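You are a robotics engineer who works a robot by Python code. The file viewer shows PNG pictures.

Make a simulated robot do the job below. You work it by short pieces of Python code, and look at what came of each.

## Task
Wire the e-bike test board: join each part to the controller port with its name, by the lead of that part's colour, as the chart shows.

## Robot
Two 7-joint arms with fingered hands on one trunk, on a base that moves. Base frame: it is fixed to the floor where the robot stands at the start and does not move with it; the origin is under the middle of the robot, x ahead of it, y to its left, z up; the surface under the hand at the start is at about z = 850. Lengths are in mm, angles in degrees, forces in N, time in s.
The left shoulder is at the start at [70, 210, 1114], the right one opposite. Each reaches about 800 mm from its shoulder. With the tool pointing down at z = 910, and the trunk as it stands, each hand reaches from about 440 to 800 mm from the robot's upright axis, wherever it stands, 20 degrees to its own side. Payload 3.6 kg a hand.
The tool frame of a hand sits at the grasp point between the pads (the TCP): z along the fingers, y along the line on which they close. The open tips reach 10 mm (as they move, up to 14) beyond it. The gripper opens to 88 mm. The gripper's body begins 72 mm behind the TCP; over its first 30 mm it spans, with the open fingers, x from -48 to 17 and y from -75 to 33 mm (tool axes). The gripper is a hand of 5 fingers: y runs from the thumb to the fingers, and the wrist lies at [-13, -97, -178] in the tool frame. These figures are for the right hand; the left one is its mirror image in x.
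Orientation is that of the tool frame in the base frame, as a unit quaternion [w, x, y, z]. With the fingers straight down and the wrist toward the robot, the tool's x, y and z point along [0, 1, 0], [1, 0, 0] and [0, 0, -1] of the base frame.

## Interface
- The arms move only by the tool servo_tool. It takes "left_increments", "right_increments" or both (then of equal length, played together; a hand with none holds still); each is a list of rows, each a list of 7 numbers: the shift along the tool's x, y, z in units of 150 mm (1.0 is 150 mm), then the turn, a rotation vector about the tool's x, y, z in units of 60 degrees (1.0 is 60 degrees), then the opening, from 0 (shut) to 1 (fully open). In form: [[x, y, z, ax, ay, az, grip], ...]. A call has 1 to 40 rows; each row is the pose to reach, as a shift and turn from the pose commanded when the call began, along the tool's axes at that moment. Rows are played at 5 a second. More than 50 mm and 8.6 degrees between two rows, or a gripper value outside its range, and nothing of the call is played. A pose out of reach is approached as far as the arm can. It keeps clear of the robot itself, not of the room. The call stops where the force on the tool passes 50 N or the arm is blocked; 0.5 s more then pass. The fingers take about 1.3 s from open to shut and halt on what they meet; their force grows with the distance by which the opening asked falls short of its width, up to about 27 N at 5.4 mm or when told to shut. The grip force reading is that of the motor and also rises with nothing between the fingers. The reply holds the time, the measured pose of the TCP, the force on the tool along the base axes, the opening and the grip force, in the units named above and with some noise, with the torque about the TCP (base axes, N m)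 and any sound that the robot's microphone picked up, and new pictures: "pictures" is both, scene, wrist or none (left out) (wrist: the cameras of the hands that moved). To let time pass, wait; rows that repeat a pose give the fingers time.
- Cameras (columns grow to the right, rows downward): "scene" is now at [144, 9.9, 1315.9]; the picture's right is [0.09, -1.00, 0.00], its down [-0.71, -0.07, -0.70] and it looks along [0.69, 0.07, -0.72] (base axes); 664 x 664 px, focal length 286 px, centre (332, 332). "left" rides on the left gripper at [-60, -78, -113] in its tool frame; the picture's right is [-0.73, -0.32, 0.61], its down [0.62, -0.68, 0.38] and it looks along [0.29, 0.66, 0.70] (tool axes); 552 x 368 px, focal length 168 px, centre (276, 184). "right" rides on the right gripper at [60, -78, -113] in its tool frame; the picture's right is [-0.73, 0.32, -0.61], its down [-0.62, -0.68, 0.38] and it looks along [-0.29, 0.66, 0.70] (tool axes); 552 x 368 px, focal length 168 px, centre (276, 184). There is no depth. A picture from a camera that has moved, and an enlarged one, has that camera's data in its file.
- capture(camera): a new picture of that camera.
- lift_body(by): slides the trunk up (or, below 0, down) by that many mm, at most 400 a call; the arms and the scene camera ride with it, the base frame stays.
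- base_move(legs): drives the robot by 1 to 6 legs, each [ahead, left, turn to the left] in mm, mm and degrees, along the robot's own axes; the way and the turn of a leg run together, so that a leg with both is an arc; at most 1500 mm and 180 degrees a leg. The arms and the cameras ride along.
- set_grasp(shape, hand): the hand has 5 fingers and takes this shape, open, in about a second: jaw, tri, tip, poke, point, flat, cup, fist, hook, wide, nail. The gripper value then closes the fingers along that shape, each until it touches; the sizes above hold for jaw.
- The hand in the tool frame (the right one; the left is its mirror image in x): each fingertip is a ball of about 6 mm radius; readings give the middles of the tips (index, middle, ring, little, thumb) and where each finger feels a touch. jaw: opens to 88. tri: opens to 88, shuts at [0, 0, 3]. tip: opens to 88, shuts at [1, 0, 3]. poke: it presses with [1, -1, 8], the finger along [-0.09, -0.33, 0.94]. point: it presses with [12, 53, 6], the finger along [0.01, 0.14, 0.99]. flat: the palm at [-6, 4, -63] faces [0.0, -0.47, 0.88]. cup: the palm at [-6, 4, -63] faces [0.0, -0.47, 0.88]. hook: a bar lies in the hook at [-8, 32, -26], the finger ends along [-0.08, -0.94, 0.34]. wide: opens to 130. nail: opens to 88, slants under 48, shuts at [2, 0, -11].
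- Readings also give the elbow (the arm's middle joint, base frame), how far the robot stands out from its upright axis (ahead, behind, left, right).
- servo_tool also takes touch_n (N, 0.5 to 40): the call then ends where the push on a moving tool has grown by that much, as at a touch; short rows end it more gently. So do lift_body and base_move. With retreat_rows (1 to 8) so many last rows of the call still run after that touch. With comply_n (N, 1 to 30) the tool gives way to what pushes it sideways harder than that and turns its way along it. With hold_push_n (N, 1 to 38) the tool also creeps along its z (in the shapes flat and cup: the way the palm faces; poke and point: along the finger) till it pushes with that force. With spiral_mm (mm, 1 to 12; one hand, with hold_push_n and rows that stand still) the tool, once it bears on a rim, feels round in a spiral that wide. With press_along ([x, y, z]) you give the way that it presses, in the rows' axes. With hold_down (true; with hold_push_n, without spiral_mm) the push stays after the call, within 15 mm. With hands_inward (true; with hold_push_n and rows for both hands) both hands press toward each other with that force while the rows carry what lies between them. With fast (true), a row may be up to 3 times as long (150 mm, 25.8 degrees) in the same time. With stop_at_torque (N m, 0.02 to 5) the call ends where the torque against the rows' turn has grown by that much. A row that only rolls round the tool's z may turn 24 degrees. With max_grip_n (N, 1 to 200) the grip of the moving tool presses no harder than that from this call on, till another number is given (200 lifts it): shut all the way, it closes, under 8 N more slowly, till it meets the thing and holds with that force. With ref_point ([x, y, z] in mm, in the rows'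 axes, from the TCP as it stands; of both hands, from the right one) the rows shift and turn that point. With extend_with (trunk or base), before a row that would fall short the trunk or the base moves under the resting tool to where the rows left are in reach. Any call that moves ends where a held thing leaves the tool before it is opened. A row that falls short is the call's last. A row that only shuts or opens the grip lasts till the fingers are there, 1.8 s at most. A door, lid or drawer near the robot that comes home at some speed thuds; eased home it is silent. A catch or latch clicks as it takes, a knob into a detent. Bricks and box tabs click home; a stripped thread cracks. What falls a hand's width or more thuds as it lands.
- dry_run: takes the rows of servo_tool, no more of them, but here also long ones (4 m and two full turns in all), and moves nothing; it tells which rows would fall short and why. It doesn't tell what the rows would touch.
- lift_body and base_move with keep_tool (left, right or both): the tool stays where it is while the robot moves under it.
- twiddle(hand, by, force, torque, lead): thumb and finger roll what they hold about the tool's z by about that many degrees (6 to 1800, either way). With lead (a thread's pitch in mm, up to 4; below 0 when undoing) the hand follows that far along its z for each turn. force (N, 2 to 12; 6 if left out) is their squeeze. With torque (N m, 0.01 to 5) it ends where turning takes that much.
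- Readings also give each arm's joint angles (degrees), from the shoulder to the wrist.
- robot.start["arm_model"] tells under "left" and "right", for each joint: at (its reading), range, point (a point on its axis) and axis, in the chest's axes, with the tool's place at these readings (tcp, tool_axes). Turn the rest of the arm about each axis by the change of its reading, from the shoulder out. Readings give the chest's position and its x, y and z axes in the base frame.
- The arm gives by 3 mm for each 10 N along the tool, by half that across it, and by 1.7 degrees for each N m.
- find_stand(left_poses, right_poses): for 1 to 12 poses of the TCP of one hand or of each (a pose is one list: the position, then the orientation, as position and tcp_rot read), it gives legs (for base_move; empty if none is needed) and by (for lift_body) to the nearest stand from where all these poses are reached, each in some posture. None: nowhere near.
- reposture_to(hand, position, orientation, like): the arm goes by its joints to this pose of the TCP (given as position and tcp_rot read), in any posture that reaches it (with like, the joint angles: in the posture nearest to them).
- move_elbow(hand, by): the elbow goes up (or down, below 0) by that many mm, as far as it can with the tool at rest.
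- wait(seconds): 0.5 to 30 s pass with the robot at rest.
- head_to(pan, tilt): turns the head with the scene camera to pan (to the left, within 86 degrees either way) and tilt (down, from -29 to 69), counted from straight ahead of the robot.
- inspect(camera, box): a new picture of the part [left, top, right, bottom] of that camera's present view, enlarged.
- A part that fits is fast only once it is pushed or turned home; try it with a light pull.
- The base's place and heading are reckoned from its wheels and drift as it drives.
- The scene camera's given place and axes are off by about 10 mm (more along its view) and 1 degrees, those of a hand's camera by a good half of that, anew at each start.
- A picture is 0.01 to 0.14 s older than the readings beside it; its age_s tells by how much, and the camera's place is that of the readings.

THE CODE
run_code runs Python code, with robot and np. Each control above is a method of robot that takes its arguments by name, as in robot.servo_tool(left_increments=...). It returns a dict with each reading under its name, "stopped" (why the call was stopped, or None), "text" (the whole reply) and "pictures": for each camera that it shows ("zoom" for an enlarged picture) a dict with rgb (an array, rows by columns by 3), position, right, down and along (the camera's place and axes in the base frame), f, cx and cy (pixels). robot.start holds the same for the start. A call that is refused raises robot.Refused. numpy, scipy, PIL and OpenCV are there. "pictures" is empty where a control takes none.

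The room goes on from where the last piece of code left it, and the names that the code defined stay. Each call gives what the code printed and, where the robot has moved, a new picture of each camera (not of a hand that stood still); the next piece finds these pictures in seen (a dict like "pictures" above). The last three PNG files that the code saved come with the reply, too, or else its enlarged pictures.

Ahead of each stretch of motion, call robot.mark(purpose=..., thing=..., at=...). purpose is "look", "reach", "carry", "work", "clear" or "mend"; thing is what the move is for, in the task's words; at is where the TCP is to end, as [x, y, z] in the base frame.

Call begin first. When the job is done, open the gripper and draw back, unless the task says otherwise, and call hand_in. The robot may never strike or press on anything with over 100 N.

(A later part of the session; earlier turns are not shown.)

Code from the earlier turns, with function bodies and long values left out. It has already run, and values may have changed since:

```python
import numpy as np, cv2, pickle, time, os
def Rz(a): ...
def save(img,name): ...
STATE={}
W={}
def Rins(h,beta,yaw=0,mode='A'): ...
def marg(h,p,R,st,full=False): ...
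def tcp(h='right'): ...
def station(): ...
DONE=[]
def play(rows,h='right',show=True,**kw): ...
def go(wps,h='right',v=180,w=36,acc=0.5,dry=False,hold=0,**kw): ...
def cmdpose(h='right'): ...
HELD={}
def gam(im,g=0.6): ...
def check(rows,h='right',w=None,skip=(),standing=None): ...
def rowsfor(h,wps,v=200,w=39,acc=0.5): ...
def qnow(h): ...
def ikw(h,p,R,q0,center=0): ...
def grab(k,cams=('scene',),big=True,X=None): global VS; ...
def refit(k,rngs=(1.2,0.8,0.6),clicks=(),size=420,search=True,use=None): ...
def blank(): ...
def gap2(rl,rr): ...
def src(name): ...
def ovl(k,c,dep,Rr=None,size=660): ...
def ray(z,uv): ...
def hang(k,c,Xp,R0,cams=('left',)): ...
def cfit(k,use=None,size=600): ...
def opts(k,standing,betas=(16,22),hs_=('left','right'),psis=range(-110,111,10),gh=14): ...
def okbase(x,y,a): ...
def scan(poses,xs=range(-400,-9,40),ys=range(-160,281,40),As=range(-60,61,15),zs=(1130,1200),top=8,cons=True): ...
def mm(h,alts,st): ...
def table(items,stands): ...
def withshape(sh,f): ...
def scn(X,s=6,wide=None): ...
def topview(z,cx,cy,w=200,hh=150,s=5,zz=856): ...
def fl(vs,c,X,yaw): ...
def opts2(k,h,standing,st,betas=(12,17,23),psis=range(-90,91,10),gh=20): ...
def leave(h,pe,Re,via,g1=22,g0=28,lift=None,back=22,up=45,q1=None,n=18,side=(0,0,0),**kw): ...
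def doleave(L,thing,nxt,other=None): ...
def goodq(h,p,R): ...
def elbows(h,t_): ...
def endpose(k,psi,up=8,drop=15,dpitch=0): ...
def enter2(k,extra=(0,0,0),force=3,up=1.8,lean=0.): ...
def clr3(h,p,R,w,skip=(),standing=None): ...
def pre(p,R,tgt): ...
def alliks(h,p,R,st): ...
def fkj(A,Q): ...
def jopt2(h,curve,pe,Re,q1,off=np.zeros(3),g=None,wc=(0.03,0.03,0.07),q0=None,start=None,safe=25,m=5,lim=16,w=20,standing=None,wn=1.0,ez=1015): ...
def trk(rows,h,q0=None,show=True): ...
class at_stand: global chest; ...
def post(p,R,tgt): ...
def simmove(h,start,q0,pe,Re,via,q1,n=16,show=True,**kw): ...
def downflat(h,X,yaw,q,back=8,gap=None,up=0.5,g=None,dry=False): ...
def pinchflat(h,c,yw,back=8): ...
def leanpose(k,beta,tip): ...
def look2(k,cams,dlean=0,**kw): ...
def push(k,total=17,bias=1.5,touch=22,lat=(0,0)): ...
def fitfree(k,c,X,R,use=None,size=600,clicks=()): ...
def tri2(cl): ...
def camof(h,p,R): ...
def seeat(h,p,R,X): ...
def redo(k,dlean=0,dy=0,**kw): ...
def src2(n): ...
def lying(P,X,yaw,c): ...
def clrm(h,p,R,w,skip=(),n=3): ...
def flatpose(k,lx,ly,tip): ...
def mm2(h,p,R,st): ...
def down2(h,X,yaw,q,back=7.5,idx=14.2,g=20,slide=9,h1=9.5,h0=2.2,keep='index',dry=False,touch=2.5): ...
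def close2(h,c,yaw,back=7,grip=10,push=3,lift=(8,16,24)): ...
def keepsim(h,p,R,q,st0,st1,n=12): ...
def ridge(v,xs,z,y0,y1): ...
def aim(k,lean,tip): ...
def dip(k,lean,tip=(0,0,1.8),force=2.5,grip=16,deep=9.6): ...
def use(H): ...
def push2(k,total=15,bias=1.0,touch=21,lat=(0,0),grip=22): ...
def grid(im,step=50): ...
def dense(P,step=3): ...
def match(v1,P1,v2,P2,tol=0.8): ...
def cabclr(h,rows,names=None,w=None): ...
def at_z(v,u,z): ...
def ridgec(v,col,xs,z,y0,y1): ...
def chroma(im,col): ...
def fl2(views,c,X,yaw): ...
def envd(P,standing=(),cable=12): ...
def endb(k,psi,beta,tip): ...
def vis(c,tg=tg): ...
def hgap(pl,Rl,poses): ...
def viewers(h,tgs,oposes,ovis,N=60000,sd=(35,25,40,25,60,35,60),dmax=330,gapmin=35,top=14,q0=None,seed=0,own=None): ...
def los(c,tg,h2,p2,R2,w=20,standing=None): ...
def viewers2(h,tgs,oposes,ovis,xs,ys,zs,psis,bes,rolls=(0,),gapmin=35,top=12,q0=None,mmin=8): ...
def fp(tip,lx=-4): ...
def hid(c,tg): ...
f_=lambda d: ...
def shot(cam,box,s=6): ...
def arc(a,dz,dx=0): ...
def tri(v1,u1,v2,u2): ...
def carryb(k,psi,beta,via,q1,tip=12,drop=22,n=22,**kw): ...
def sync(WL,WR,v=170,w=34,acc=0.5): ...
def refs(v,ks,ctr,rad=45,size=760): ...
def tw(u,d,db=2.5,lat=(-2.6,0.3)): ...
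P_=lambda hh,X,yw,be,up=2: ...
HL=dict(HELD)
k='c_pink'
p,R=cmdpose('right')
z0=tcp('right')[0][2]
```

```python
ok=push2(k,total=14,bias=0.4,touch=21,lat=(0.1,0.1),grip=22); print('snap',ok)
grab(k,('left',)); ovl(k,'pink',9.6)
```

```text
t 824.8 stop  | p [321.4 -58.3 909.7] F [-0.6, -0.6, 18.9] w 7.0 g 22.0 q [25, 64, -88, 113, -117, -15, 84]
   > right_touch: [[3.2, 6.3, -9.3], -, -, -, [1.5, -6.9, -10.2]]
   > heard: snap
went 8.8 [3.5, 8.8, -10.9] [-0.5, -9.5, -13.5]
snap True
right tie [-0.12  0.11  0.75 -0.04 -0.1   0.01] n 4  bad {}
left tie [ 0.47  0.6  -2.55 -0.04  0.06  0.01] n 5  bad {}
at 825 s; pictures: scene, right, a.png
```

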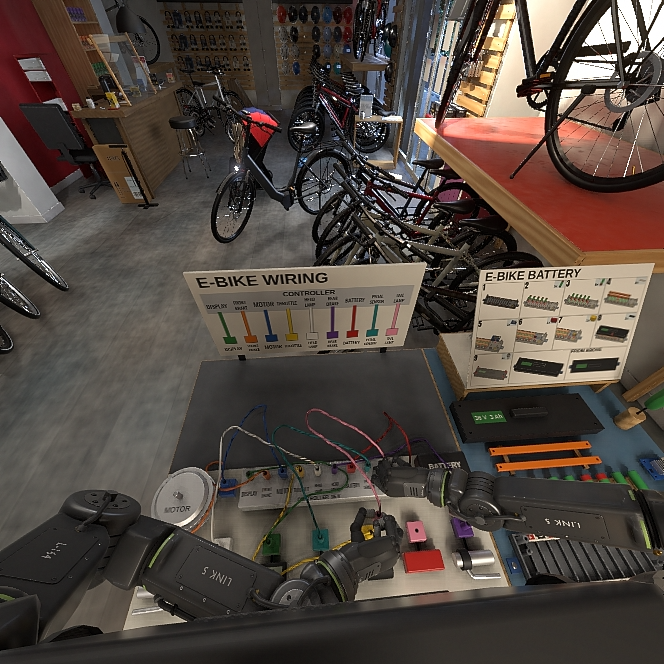

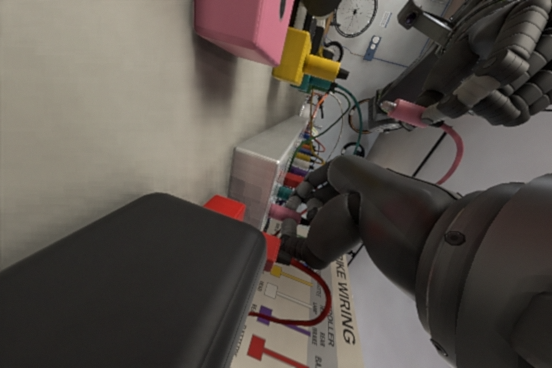

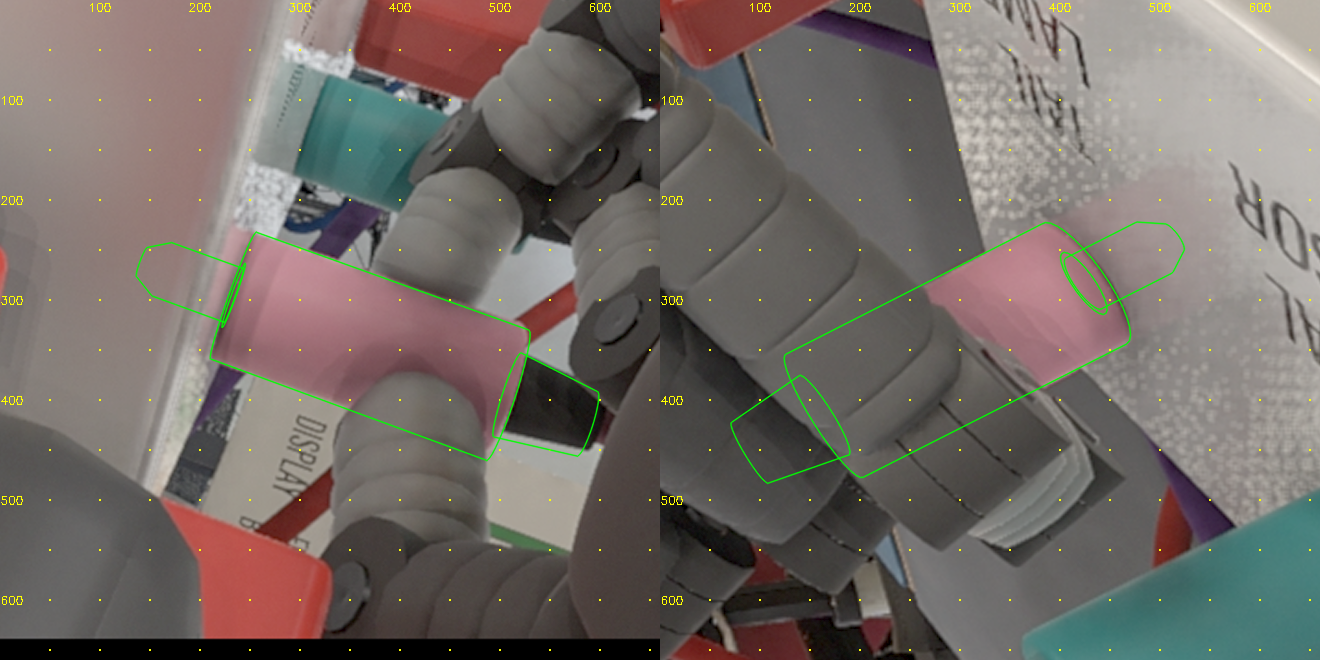

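```python
DONE.append('c_pink') if isinstance(DONE,list) else DONE.add('c_pink'); print(DONE)
use(HL); HELD['X0'],HELD['R0']=HELD['Xin'].copy(),HELD['Rin'].copy(); grab(None,('right',)); X,R=refit(None,search=False,rngs=(2.5,1.6,1.0,0.6),size=560); print(X,R[:,2]); HL=dict(HELD)
print(STATE['left_fingertips'],STATE['left_grasp_force'])
for ps in (-10,0,10,20,30):
    for be in (18,22,26):
        pe,Re=endb('p_pink',ps,be,(0,0,-9.4)); print(ps,be,clr3('left',pe,Re,9),marg('left',pe,Re,station()),end=' '); cabclr('left',[(pe,Re,0.1)],names=('yellow',))
```

```text
['c_orange', 'p_orange', 'p_yellow', 'c_yellow', 'c_green', 'p_green', 'p_blue', 'c_blue', 'c_white', 'p_white', 'c_purple', 'p_purple', 'c_red', 'p_red', 'c_teal', 'p_teal', 'c_pink']
left tie [ 0.53  0.65 -2.7  -0.04  0.05  0.  ] n 5  bad {}
right tie [-0.12  0.1   0.76 -0.04 -0.1   0.01] n 4  bad {}
pts [('l', 0, 50), ('l', 1, 23), ('r', 0, 28), ('r', 1, 23)] shift [-0.15  0.27  0.14] sd tip [0.15 0.94 0.36] sd ang [0.81 0.68]
held: pitch 16.8 skew -1.9 pinch (h,side,fwd) [ 2.53 -0.27 -9.18]
[211.17 -20.78 976.86] [-0.04  0.05 -1.  ]
[[-2.7, 7.5, -9.4], [7.3, -2.8, -49.6], [21.2, -3.3, -55.2], [31.0, -5.2, -58.9], [-2.5, -11.9, -11.0]] 9.1
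-10 18 [(8.2, 'board', 69), (18.2, 'table', 69), (18.6, 'b_pink', 14)] 31 cables [(54.3, 'yellow', 'row', 0, 'sph', 20, [197.0, -9.0, 919.0])]
-10 22 [(16.8, 'board', 69), (18.6, 'b_pink', 13), (22.5, 'tail', 8)] 31 cables [(53.9, 'yellow', 'row', 0, 'sph', 20, [197.0, -9.0, 919.0])]
-10 26 [(18.5, 'b_pink', 13), (23.4, 'throttle', 69), (24.4, 'tail', 8)] 32 cables [(53.5, 'yellow', 'row', 0, 'sph', 21, [197.0, -9.0, 919.0])]
0 18 [(8.2, 'board', 69), (18.2, 'table', 69), (18.6, 'b_pink', 14)] 27 cables [(58.5, 'yellow', 'row', 0, 'sph', 18, [197.0, -9.0, 919.0])]
0 22 [(16.8, 'board', 69), (18.6, 'b_pink', 13), (23.9, 'rbrake', 8)] 27 cables [(58.0, 'yellow', 'row', 0, 'sph', 18, [197.0, -9.0, 919.0])]
0 26 [(18.5, 'b_pink', 13), (25.3, 'board', 69), (25.9, 'rbrake', 8)] 27 cables [(57.5, 'yellow', 'row', 0, 'sph', 19, [197.0, -9.0, 919.0])]
10 18 [(8.8, 'board', 69), (18.2, 'table', 69), (18.6, 'b_pink', 14)] 21 cables [(60.9, 'yellow', 'row', 0, 'sph', 17, [197.0, -9.0, 919.0])]
10 22 [(17.1, 'board', 69), (18.6, 'b_pink', 13), (22.6, 'tail', 19)] 22 cables [(60.1, 'yellow', 'row', 0, 'sph', 17, [197.0, -9.0, 919.0])]
10 26 [(18.5, 'b_pink', 13), (24.6, 'tail', 19), (25.4, 'board', 69)] 22 cables [(59.4, 'yellow', 'row', 0, 'sph', 17, [197.0, -9.0, 919.0])]
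20 18 [(11.8, 'board', 69), (18.2, 'table', 69), (18.6, 'b_pink', 14)] 15 cables [(64.4, 'yellow', 'row', 0, 'sph', 17, [197.0, -9.0, 919.0])]
20 22 [(18.6, 'b_pink', 13), (19.2, 'board', 69), (21.3, 'tail', 18)] 16 cables [(63.0, 'yellow', 'row', 0, 'sph', 17, [197.0, -9.0, 919.0])]
20 26 [(18.5, 'b_pink', 13), (22.9, 'tail', 18), (26.9, 'board', 69)] 17 cables [(61.8, 'yellow', 'row', 0, 'sph', 17, [197.0, -9.0, 919.0])]
30 18 [(14.0, 'board', 69), (18.2, 'table', 69), (18.5, 'b_pink', 15)] 8 cables [(68.7, 'yellow', 'row', 0, 'sph', 17, [197.0, -9.0, 919.0])]
30 22 [(18.6, 'b_pink', 13), (19.9, 'tail', 18), (20.9, 'board', 69)] 9 cables [(67.0, 'yellow', 'row', 0, 'sph', 17, [197.0, -9.0, 919.0])]
30 26 [(18.5, 'b_pink', 13), (21.2, 'tail', 18), (27.7, 'rbrake', 11)] 10 cables [(65.3, 'yellow', 'row', 0, 'sph', 17, [197.0, -9.0, 919.0])]
at 825 s; pictures: a.png
```

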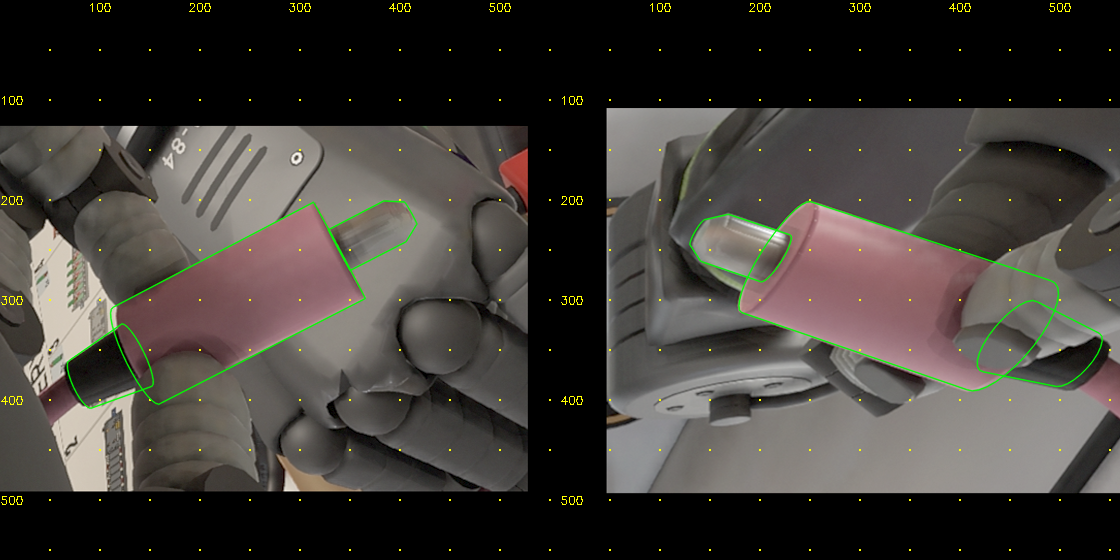

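```python
k='p_pink'; use(HL); peP,ReP=endb(k,3,21,(0,0,2)); peP2,_=endb(k,3,21,(0,0,34))
VW=viewers2('right',[W[k]+[0,0,4]],[(peP,ReP),(peP2,ReP)],[(peP,ReP)],(240,270,300),(-200,-170,-140),(975,1000,1025),(10,22,34),(25,35),gapmin=25,top=16,mmin=14)
blank()
```

```text
20
0 172 (300, -140, 975, 22, 25, 0) [211.0, -260.0, 968.0] bear -85 el 27 [9.0] gap 26 clr 52 m 23 [40, 83, -105, 120, -141, -27, 106]
1 180 (300, -170, 975, 10, 25, 0) [188.0, -269.0, 968.0] bear -93 el 26 [9.0] gap 33 clr 56 m 22 [17, 86, -86, 122, -120, -31, 88]
2 191 (300, -170, 975, 10, 35, 0) [188.0, -269.0, 991.0] bear -93 el 32 [4.0] gap 40 clr 58 m 18 [22, 89, -85, 126, -120, -19, 97]
3 199 (300, -170, 975, 22, 25, 0) [211.0, -290.0, 968.0] bear -85 el 23 [6.0] gap 40 clr 60 m 15 [42, 86, -107, 117, -149, -32, 114]
4 210 (270, -200, 975, 10, 25, 0) [158.0, -299.0, 968.0] bear -101 el 22 [12.0] gap 35 clr 62 m 23 [17, 90, -91, 121, -126, -38, 92]
5 211 (270, -170, 1000, 22, 25, 0) [181.0, -290.0, 993.0] bear -95 el 30 [6.0] gap 26 clr 87 m 16 [28, 93, -95, 124, -148, -32, 111]
6 216 (300, -200, 975, 10, 35, 0) [188.0, -299.0, 991.0] bear -92 el 28 [8.0] gap 58 clr 74 m 21 [26, 91, -90, 123, -133, -23, 111]
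7 218 (300, -200, 1000, 10, 25, 0) [188.0, -299.0, 993.0] bear -92 el 28 [7.0] gap 61 clr 87 m 21 [22, 93, -89, 123, -128, -33, 98]
8 220 (270, -200, 975, 10, 35, 0) [158.0, -299.0, 991.0] bear -101 el 27 [7.0] gap 38 clr 73 m 19 [20, 94, -89, 125, -129, -26, 103]
9 221 (270, -200, 1000, 10, 25, 0) [158.0, -299.0, 993.0] bear -101 el 28 [6.0] gap 43 clr 87 m 19 [16, 95, -89, 125, -126, -37, 93]
10 229 (240, -200, 1000, 10, 25, 0) [128.0, -299.0, 993.0] bear -110 el 27 [5.0] gap 27 clr 79 m 17 [11, 96, -90, 127, -126, -41, 88]
11 237 (270, -170, 1025, 34, 25, 0) [208.0, -306.0, 1018.0] bear -87 el 33 [4.0] gap 41 clr 112 m 17 [-45, 107, -24, 123, -147, -43, 112]
12 241 (240, -200, 1000, 22, 25, 0) [151.0, -320.0, 993.0] bear -102 el 25 [8.0] gap 33 clr 78 m 15 [17, 97, -90, 122, -149, -40, 108]
13 247 (300, -200, 1000, 22, 35, 0) [211.0, -320.0, 1016.0] bear -86 el 31 [6.0] gap 69 clr 97 m 17 [-37, 102, -27, 121, -147, -31, 125]
14 251 (240, -200, 1000, 22, 35, 0) [151.0, -320.0, 1016.0] bear -102 el 30 [4.0] gap 34 clr 80 m 15 [-2, 101, -68, 126, -149, -32, 118]
15 261 (240, -200, 1000, 34, 35, 0) [178.0, -336.0, 1016.0] bear -94 el 29 [7.0] gap 42 clr 78 m 18 [-46, 111, -30, 122, -146, -43, 114]
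at 825 s; pictures: a.png
```

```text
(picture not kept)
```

```python
peV=np.array([292,-192,982.]); ReV=Rz(12)@Rins('right',29,0); qV=ikw('right',peV,ReV,np.array([22,89,-87,123,-125,-27,98.]),center=8); print(qV[0].round(),qV[2])
c,_=camof('right',peV,ReV); print(c.round(),seeat('right',peV,ReV,W[k]),los(c,W[k]+[0,0,4],'left',peP,ReP),los(c,W[k]+[0,0,4],'right',peV,ReV))
L=leave('right',peV,ReV,[[296,-85,990],[294,-140,995]],g1=24,g0=19,q1=qV[0],back=15,up=48,n=12,side=(0,0,0),wc=(0.06,0.06,0.08))
cabclr('right',L['rows'])
use(HL); qP=ikw('left',*endb(k,3,21,(0,0,10)),qnow('left'),center=8); print(qP[0].round(),qP[2])
WL=carryb(k,3,21,[[205,-70,975],[198,-105,960]],qP[0],tip=9,drop=16,n=12,wc=(0.05,0.05,0.06))
rl=rowsfor('left',WL,v=120,w=30); rl=[(*cmdpose('left'),0.)]*5+rl
check(rl,'left'); trk(rl,'left'); cabclr('left',rl); gap2(rl,L['rows'])
for i in range(0,max(len(rl),len(L['rows']))):
    a=rl[min(i,len(rl)-1)]; b=L['rows'][min(i,len(L['rows'])-1)]; print(i,a[0].round(),b[0].round(),round(hgap(a[0],a[1],[b[:2]])))
blank()
```

```text
[  20.   91.  -86.  122. -131.  -29.  102.] 21.52424447622367
[ 183. -295.  984.] (array([ 183., -295.,  984.]), array([230.,  59.])) (np.float64(8.390859127439636), 11.332607141836982) (np.float64(35.11031059462805), 11.332607141836982)
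   [296. -93. 979.] z [ 0.8  0.3 -0.5] [18, 79, -83, 128, -112, -19, 78]
   [ 294. -125.  988.] z [ 0.9  0.2 -0.4] [18, 84, -84, 128, -116, -24, 83]
   [ 293. -159.  988.] z [ 0.9  0.2 -0.5] [18, 88, -85, 126, -123, -27, 92]
   [ 292. -192.  982.] z [ 0.9  0.2 -0.5] [18, 91, -85, 122, -131, -29, 102]
rows 8 clear [(-0.7, 'p_red', 19, 0), (3.0, 'p_purple', 69, 1)] | dry: every row is in reach 
track: max err 0.0 min margin 16 end q [  20.   91.  -87.  122. -131.  -29.  102.] max step 10.0
[30, 27, 22, 18, 16, 18, 21, 22]
cables [(-1.9, 'purple', 'row', 1, 'sph', 69, [210.0, -202.0, 935.0]), (0.3, 'red', 'row', 0, 'sph', 19, [307.0, -114.0, 925.0]), (16.5, 'teal', 'row', 0, 'sph', 4, [315.0, -27.0, 932.0]), (49.3, 'green', 'row', 0, 'sph', 5, [298.0, 18.0, 898.0]), (63.4, 'yellow', 'row', 1, 'sph', 11, [197.0, -9.0, 919.0]), (111.9, 'white', 'row', 0, 'sph', 8, [316.0, 83.0, 938.0]), (180.5, 'blue', 'row', 0, 'sph', 8, [316.0, 154.0, 935.0])]
[ -4.   3. -87.  92. -75. -51.   4.] 26.43640546176437
left goal [-10.   3. -81.  95. -77. -46.  -2.] 0.0 26
   [208. -47. 974.] z [ 0.9 -0.3 -0.3] [29, 21, -113, 117, -62, -55, 12]
   [203. -72. 967.] z [ 0.9 -0.2 -0.2] [23, 15, -111, 109, -69, -59, 15]
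   [200. -96. 955.] z [ 1.  -0.1 -0.3] [17, 8, -108, 102, -68, -63, 13]
   [ 199. -109.  933.] z [ 0.9  0.  -0.4] [12, 2, -103, 95, -62, -67, 8]
rows 14 clear [(33.0, 'board', 69, 13), (39.7, 'throttle', 69, 8), (48.7, 'p_yellow', 17, 7)] | dry: every row is in reach 
rows 14 err 0.0 margins [20, 20, 20, 20, 20, 21, 24, 27, 24, 21, 19, 18, 19, 20] end [6, 3, -98, 92, -68, -61, 8] min elbow z 1037 max step 6
cables [(48.3, 'purple', 'row', 13, 'sph', 8, [202.0, -203.0, 927.0]), (53.3, 'yellow', 'row', 7, 'sph', 17, [197.0, -9.0, 919.0]), (69.9, 'teal', 'row', 0, 'sph', 20, [217.0, 88.0, 962.0]), (99.4, 'red', 'row', 13, 'sph', 0, [306.0, -115.0, 921.0]), (100.1, 'green', 'row', 4, 'sph', 69, [211.0, 165.0, 950.0]), (124.4, 'white', 'row', 4, 'sph', 17, [316.0, 83.0, 938.0]), (173.8, 'blue', 'row', 0, 'sph', 17, [317.0, 155.0, 939.0])]
hands gap 24
0 [220. -26. 985.] [319. -59. 912.] 37
1 [220. -26. 985.] [311. -62. 923.] 29
2 [220. -26. 985.] [302. -67. 944.] 23
3 [220. -26. 985.] [297. -83. 968.] 26
4 [220. -26. 985.] [ 295. -115.  983.] 47
5 [220. -30. 985.] [ 293. -155.  986.] 74
6 [218. -42. 984.] [ 292. -183.  984.] 86
7 [215. -62. 980.] [ 292. -192.  982.] 78
8 [211. -83. 972.] [ 292. -192.  982.] 63
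9 [209. -98. 961.] [ 292. -192.  982.] 56
10 [ 209. -107.  948.] [ 292. -192.  982.] 53
11 [ 210. -110.  936.] [ 292. -192.  982.] 53
12 [ 210. -110.  928.] [ 292. -192.  982.] 55
13 [ 210. -110.  925.] [ 292. -192.  982.] 56
at 825 s; pictures: scene, a.png
```

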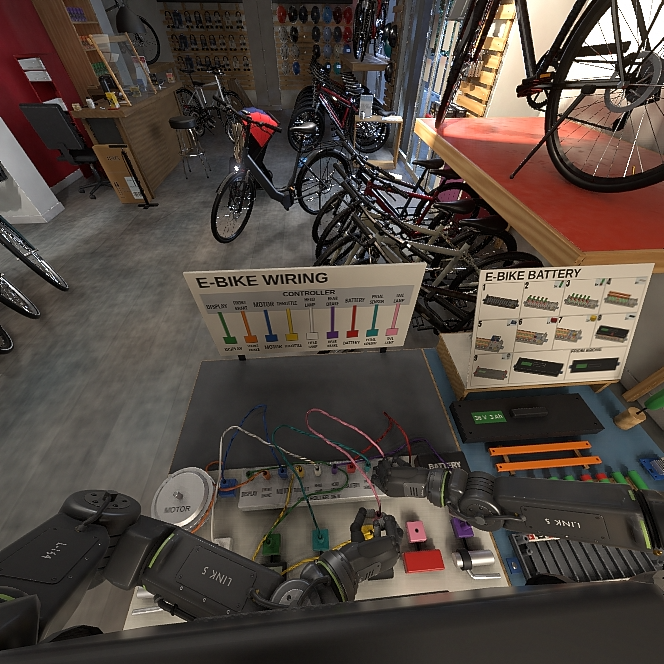

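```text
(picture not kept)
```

```python
L=leave('right',peV,ReV,[[298,-80,990],[294,-140,995]],g1=24,g0=18,q1=qV[0],back=14,up=48,n=12,side=(0,8,0),wc=(0.06,0.06,0.08))
cabclr('right',L['rows']); gap2(rl,L['rows'])
rl2=rl[:1]+rl
r=doleave(L,'pink lead plug',('carry','pink lead to the tail lamp port'),other=rl2)
use(HL); look2(k,('right','scene'),size=440,rngs=(2.0,1.4,1.0,0.6))
```

```text
[297. -87. 979.] z [ 0.9  0.3 -0.4] [14, 77, -79, 128, -107, -19, 72]
   [ 295. -121.  987.] z [ 0.9  0.2 -0.4] [13, 83, -80, 128, -113, -25, 79]
   [ 293. -157.  988.] z [ 0.9  0.2 -0.4] [14, 88, -81, 126, -122, -28, 90]
   [ 292. -192.  982.] z [ 0.9  0.2 -0.5] [14, 91, -81, 122, -131, -29, 102]
rows 8 clear [(0.3, 'p_red', 19, 0), (5.5, 'p_purple', 69, 1)] | dry: every row is in reach 
track: max err 0.0 min margin 16 end q [  17.   91.  -84.  122. -131.  -29.  102.] max step 11.0
[30, 27, 22, 17, 16, 18, 21, 22]
cables [(0.3, 'purple', 'row', 1, 'sph', 69, [210.0, -202.0, 935.0]), (1.4, 'red', 'row', 0, 'sph', 19, [307.0, -114.0, 925.0]), (16.2, 'teal', 'row', 0, 'sph', 4, [315.0, -27.0, 932.0]), (49.4, 'green', 'row', 0, 'sph', 5, [298.0, 18.0, 898.0]), (62.3, 'yellow', 'row', 1, 'sph', 11, [197.0, -9.0, 919.0]), (111.6, 'white', 'row', 0, 'sph', 8, [316.0, 83.0, 938.0]), (180.2, 'blue', 'row', 0, 'sph', 8, [316.0, 154.0, 935.0])]
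hands gap 21
t 826.9 stop  | p [322.2 -59.8 910.6] F [-1.0, -0.8, 0.5] w 18.4 g 0.0 q [24, 65, -88, 114, -117, -14, 84]
   > right_touch: [-, [-11.0, 1.1, -21.4], -, -, -]
t 830.5 stop  | p [ 209.3 -111.2  925. ] F [-0.5, -0.2, 0.6] w 6.3 g 8.8 q [8, 3, -101, 92, -66, -64, 9]
   > left_touch: [[-2.6, 4.5, -11.3], -, -, -, [-2.2, -7.9, -10.6]]
t 830.5 stop  | p [ 292.5 -191.9  981.3] F [0.0, 0.7, 0.5] w 22.8 g 0.0 q [17, 91, -84, 123, -131, -30, 101]
left tie [ 0.    1.26 -2.21 -0.1   0.1  -0.03] n 3 hole bad {}
right tie [-0.44 -0.62  1.48 -0.02 -0.11 -0.08] n 7 hole bad {}
scene tie [-0.03 -0.01 -0.01 -0.    0.02 -0.01] n 2  bad {}
pts [('l', 0, 51), ('l', 1, 24), ('r', 0, 32), ('r', 1, 21), ('s', 0, 25)] shift [ 0.51 -0.34 -0.09] sd tip [0.12 0.23 0.17] sd ang [0.53 0.37]
held: pitch 17.6 skew -5.4 pinch (h,side,fwd) [  2.25   0.16 -10.03]
TIP-HOLE [-0.93  1.88  9.29] lean xy deg [-3.74  3.35] wide
at 831 s; pictures: scene, right, left, a.png
```

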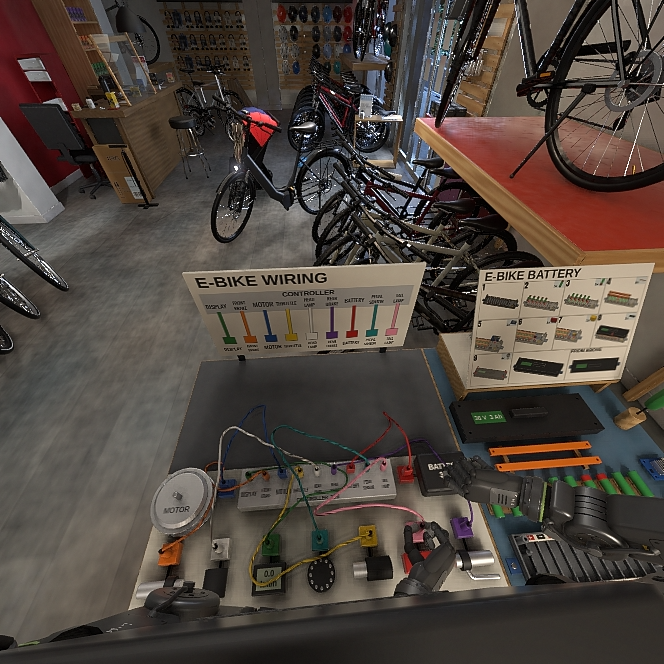

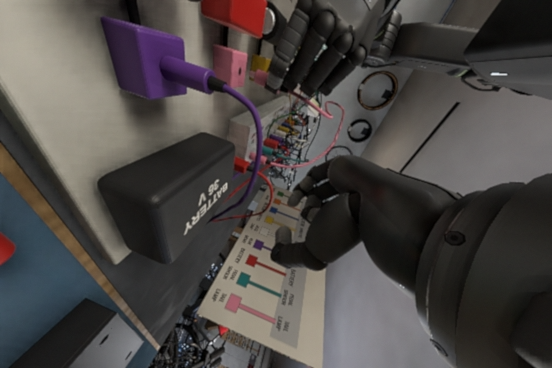

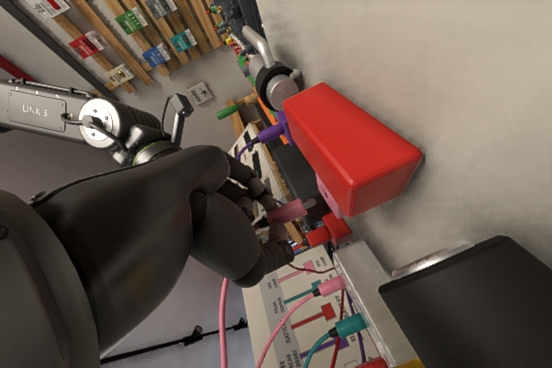

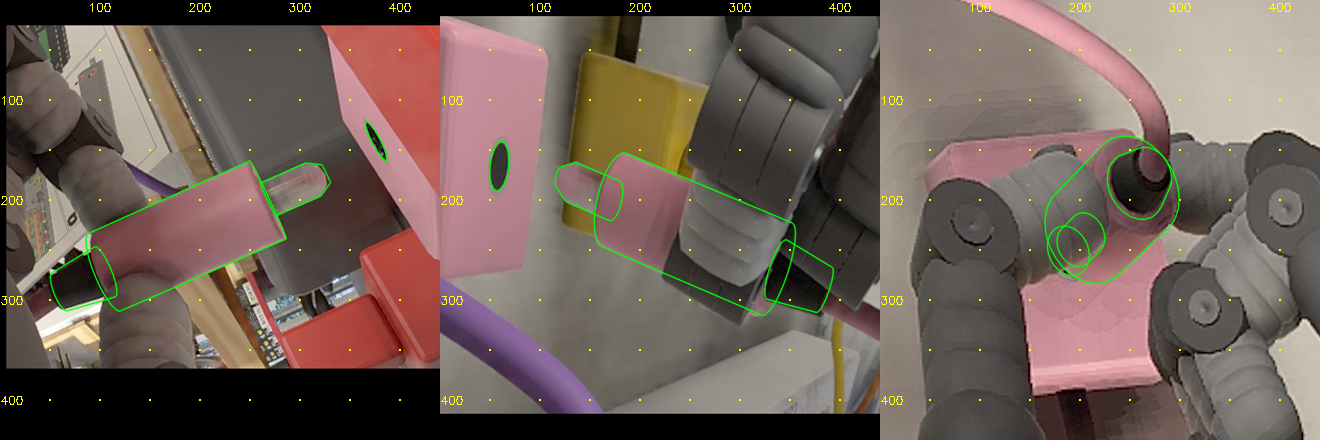

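```python
HL=dict(HELD); pe,Re=aim(k,(-2.0,0),(0,0,2.4)); print(clr3('left',pe-[0,0,11.6],Re,9))
robot.mark(purpose='work',thing='pink plug into the tail lamp port',at=[float(x) for x in pe-[0,0,11.8]])
r=go([(pe,Re,0)],'left',v=40,w=20,acc=0.2,hold=1,max_grip_n=20)
look2(k,('right','scene'),size=440,rngs=(2.0,1.4,1.0,0.6))
```

```text
[(6.7, 'board', 69), (16.7, 'table', 69), (17.8, 'b_pink', 15)]
t 831.7 stop  | p [ 208.7 -111.3  920.6] F [-0.4, 0.5, -0.6] w 6.7 g 9.0 q [8, 3, -102, 89, -71, -63, 16]
   > left_touch: [[-3.3, 3.9, -10.9], -, -, -, [-1.8, -7.9, -10.6]]
left tie [ 0.06  0.21 -1.18  0.02  0.12  0.02] n 1  bad {}
right tie [-0.39 -0.6   1.57 -0.01 -0.11 -0.08] n 7 hole bad {}
scene tie [-0.03 -0.   -0.01 -0.    0.01 -0.  ] n 2  bad {}
pts [('l', 0, 54), ('l', 1, 27), ('r', 0, 36), ('r', 1, 21), ('s', 0, 10)] shift [ 0.31 -0.43 -0.68] sd tip [0.17 0.41 0.25] sd ang [0.63 0.51]
held: pitch 17.7 skew -5.3 pinch (h,side,fwd) [  2.41   0.01 -10.49]
TIP-HOLE [-0.4  -0.24  3.26] lean xy deg [-1.98 -0.08] wide
at 832 s; pictures: scene, left, a.png
```

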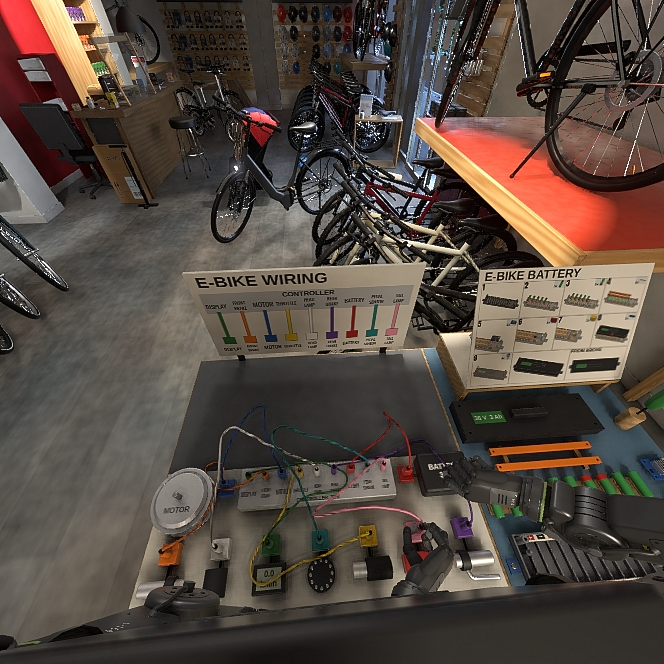

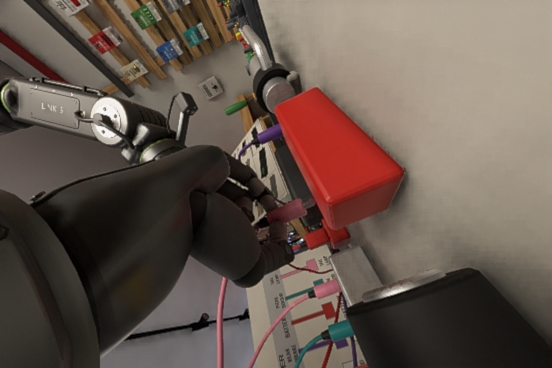

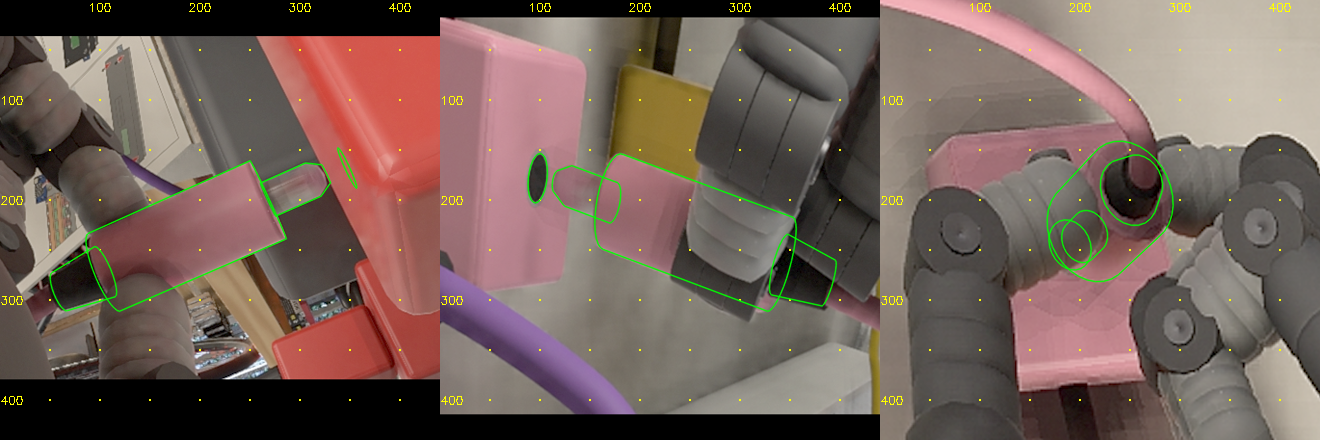

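```python
p,R=cmdpose('left'); z0=tcp('left')[0][2]
r=play([(p+[0.4,0.3,-1.5],R,0),(p+[0.4,0.3,-3.8],R,0),(p+[0.3,0.3,-6],R,0),(p+[0.1,0.3,-8.2],R,0),(p+[-0.1,0.3,-10.4],R,0)],'left',touch_n=3,max_grip_n=16); print('went',z0-tcp('left')[0][2])
look2(k,('right','scene'),size=440,rngs=(2.0,1.4,1.0,0.6))
```

```text
t 833.5 stop stopped in row 5 (left hand): the force on the tool changed by as much as w | p [ 209.  -109.7  913.6] F [1.3, -0.5, -0.7] w 6.2 g 10.4 q [8, 3, -102, 88, -72, -63, 18]
   > left_touch: [[-3.7, 5.0, -9.9], -, -, -, [-1.9, -9.3, -11.2]]
went 7.0
left no features
right tie [-0.48 -0.55  1.39 -0.01 -0.12 -0.09] n 7 hole bad {}
scene tie [-0.03 -0.01 -0.01 -0.    0.01 -0.  ] n 2  bad {}
pts [('l', 0, 52), ('l', 1, 5), ('r', 0, 27), ('r', 1, 12), ('s', 0, 19)] shift [ 1.2   0.2  -1.36] sd tip [0.14 0.37 0.3 ] sd ang [0.72 0.44]
held: pitch 18.0 skew -7.1 pinch (h,side,fwd) [ 2.3   0.05 -9.96]
TIP-HOLE [ 0.05  0.19 -2.87] lean xy deg [-1.59  1.69] wide
at 834 s; pictures: scene, left, a.png
```

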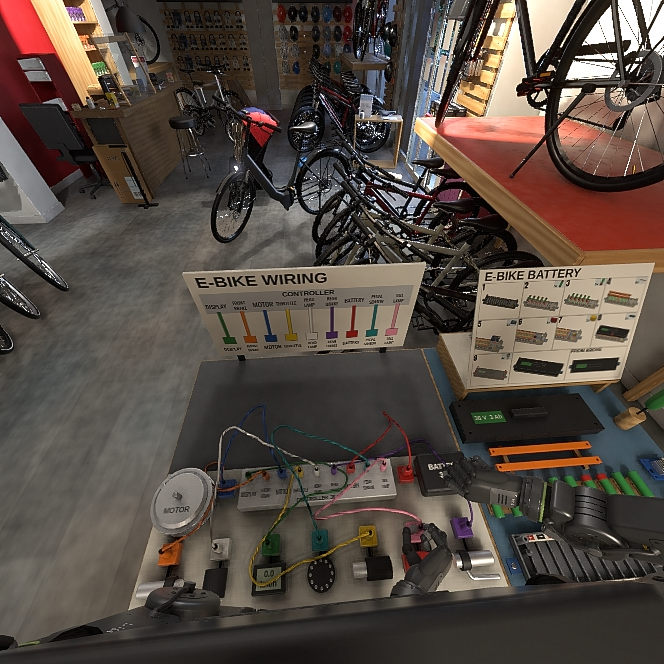

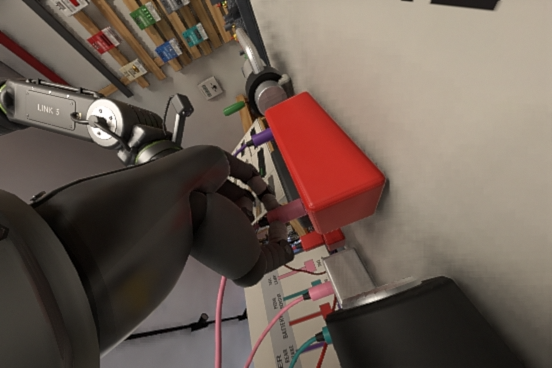

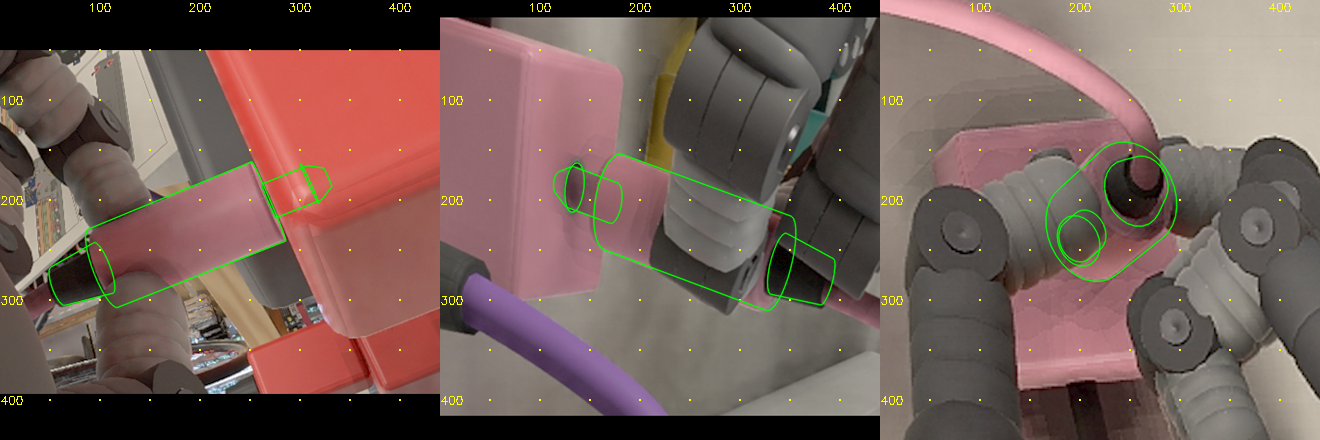

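```python
p,R=cmdpose('left'); z0=tcp('left')[0][2]
r=play([(p+[-0.6,0.6,-1.0],R,0),(p+[-0.9,0.8,-2.6],R,0),(p+[-0.9,0.8,-4.6],R,0),(p+[-0.9,0.8,-6.6],R,0),(p+[-0.9,0.8,-8],R,0)],'left',touch_n=6.5,max_grip_n=22); print('went',z0-tcp('left')[0][2])
look2(k,('right','scene'),size=440,rngs=(2.0,1.4,1.0,0.6))
```

```text
t 835.0 stop stopped in row 5 (left hand): the force on the tool changed by as much as w | p [ 208.1 -110.2  911.2] F [0.3, -0.6, 2.2] w 6.3 g 18.6 q [8, 2, -102, 87, -72, -63, 18]
   > left_touch: [[-2.8, 5.8, -11.1], -, -, -, [-0.9, -8.1, -11.8]]
went 2.3999999999999773
left no features
right tie [-0.32 -0.62  1.34 -0.01 -0.12 -0.07] n 7 hole bad {}
scene tie [-0.03 -0.   -0.01 -0.    0.02 -0.  ] n 2  bad {}
pts [('l', 0, 44), ('l', 1, 4), ('r', 0, 32), ('r', 1, 5), ('s', 0, 11)] shift [ 0.   -0.15 -1.15] sd tip [0.19 0.52 0.3 ] sd ang [0.93 0.58]
held: pitch 20.1 skew -5.4 pinch (h,side,fwd) [ 2.3  -0.04 -9.48]
TIP-HOLE [ 0.18 -0.03 -4.57] lean xy deg [0.51 0.09] wide
at 835 s; pictures: scene, a.png
```

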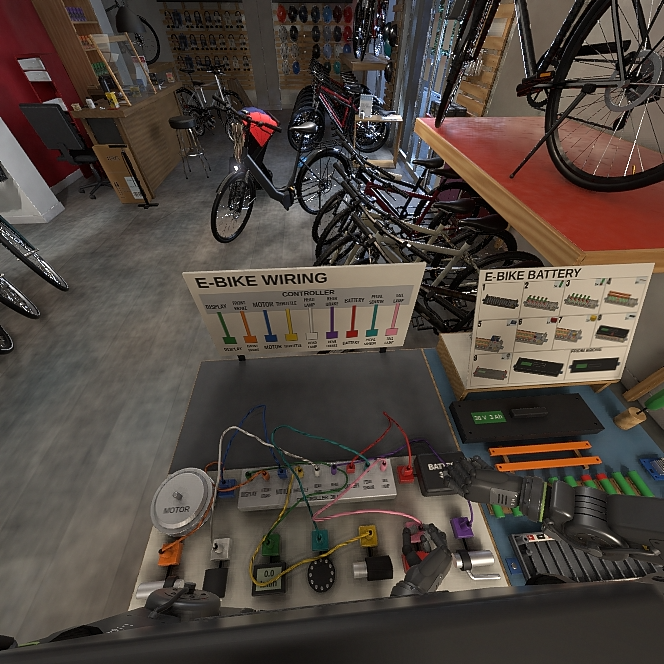

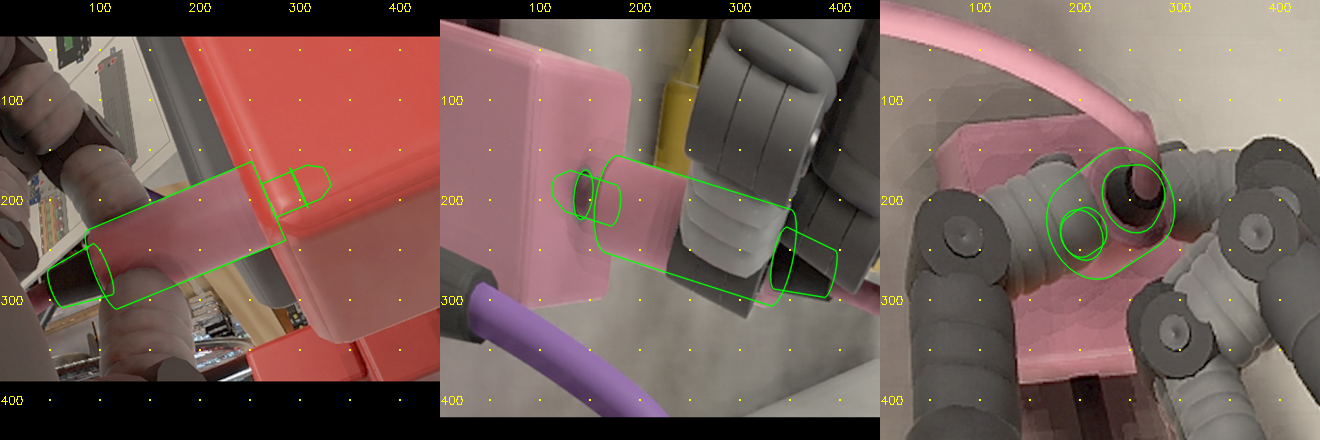

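```python
p,R=tcp('left'); print(clr3('left',p-[0,0,8.8],R,9))
ok=push2(k,total=14,bias=0.4,touch=21,lat=(0.1,0),grip=22); print('snap',ok)
grab(k,('right',)); ovl(k,'pink',9.6)
```

```text
[(1.9, 'board', 69), (11.9, 'table', 69), (13.1, 'b_pink', 14)]
t 836.8 stop  | p [ 207.6 -110.4  902.6] F [0.8, -0.1, 19.5] w 6.3 g 21.5 q [8, 2, -102, 85, -74, -62, 21]
   > left_touch: [[-2.0, 4.9, -11.0], -, -, -, [0.1, -7.0, -11.9]]
   > heard: snap
went 8.6 [-2.4, 8.1, -11.2] [1.3, -11.5, -13.0]
snap True
left no features
right tie [-1.26  0.82  2.88 -0.07  0.11 -0.13] n 6 hole bad {}
at 837 s; pictures: scene, left, a.png
```

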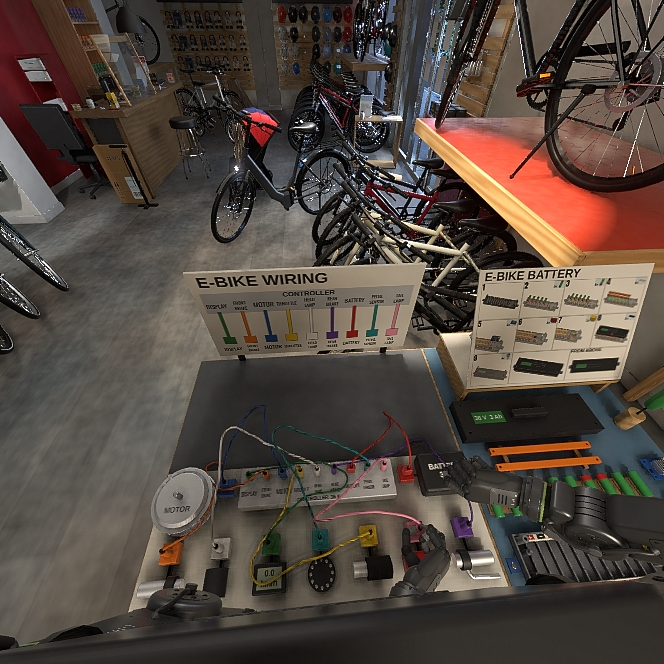

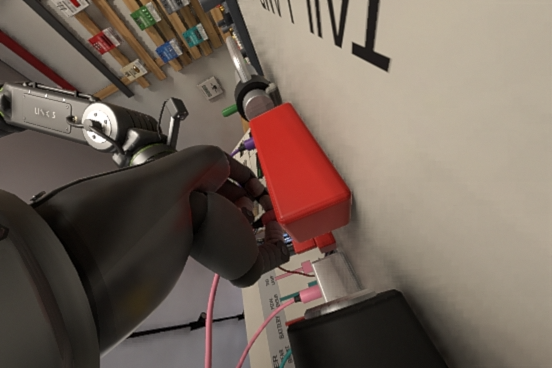

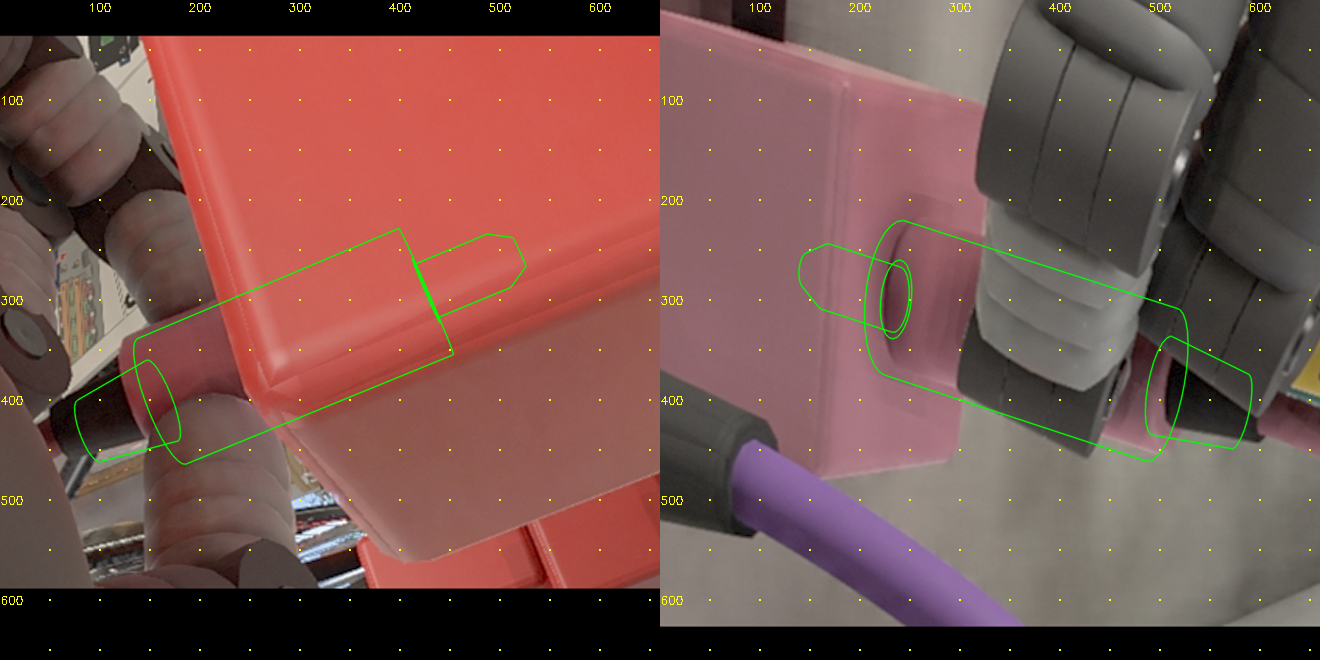

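```python
DONE.append('p_pink')
vs_=shot('scene',[280,420,480,570],5); vr_=shot('right',[220,40,380,200],5); vl_=shot('left',[150,200,400,368],4)
def gridim(v,step=100):
    t=gam(v['rgb'],0.7).copy()
    for x in range(0,t.shape[1],step):
        for y in range(0,t.shape[0],step): t[max(0,y-1):y+2,max(0,x-1):x+2]=(255,255,0)
        cv2.putText(t,str(x),(x,12),0,0.4,(255,255,0),1)
    for y in range(0,t.shape[0],step): cv2.putText(t,str(y),(0,y+4),0,0.4,(255,255,0),1)
    return t
save(gridim(vs_),'a'); save(gridim(vr_),'b'); print(vs_['rgb'].shape,vr_['rgb'].shape); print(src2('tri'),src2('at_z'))
```

```text
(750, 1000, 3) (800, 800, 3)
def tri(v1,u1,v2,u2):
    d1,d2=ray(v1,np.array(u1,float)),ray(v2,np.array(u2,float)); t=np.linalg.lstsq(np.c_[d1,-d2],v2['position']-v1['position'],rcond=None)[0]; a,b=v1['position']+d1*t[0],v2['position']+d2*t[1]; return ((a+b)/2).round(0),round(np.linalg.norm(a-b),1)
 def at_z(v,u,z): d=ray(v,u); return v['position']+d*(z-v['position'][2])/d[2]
at 837 s; pictures: a.png, b.png
```

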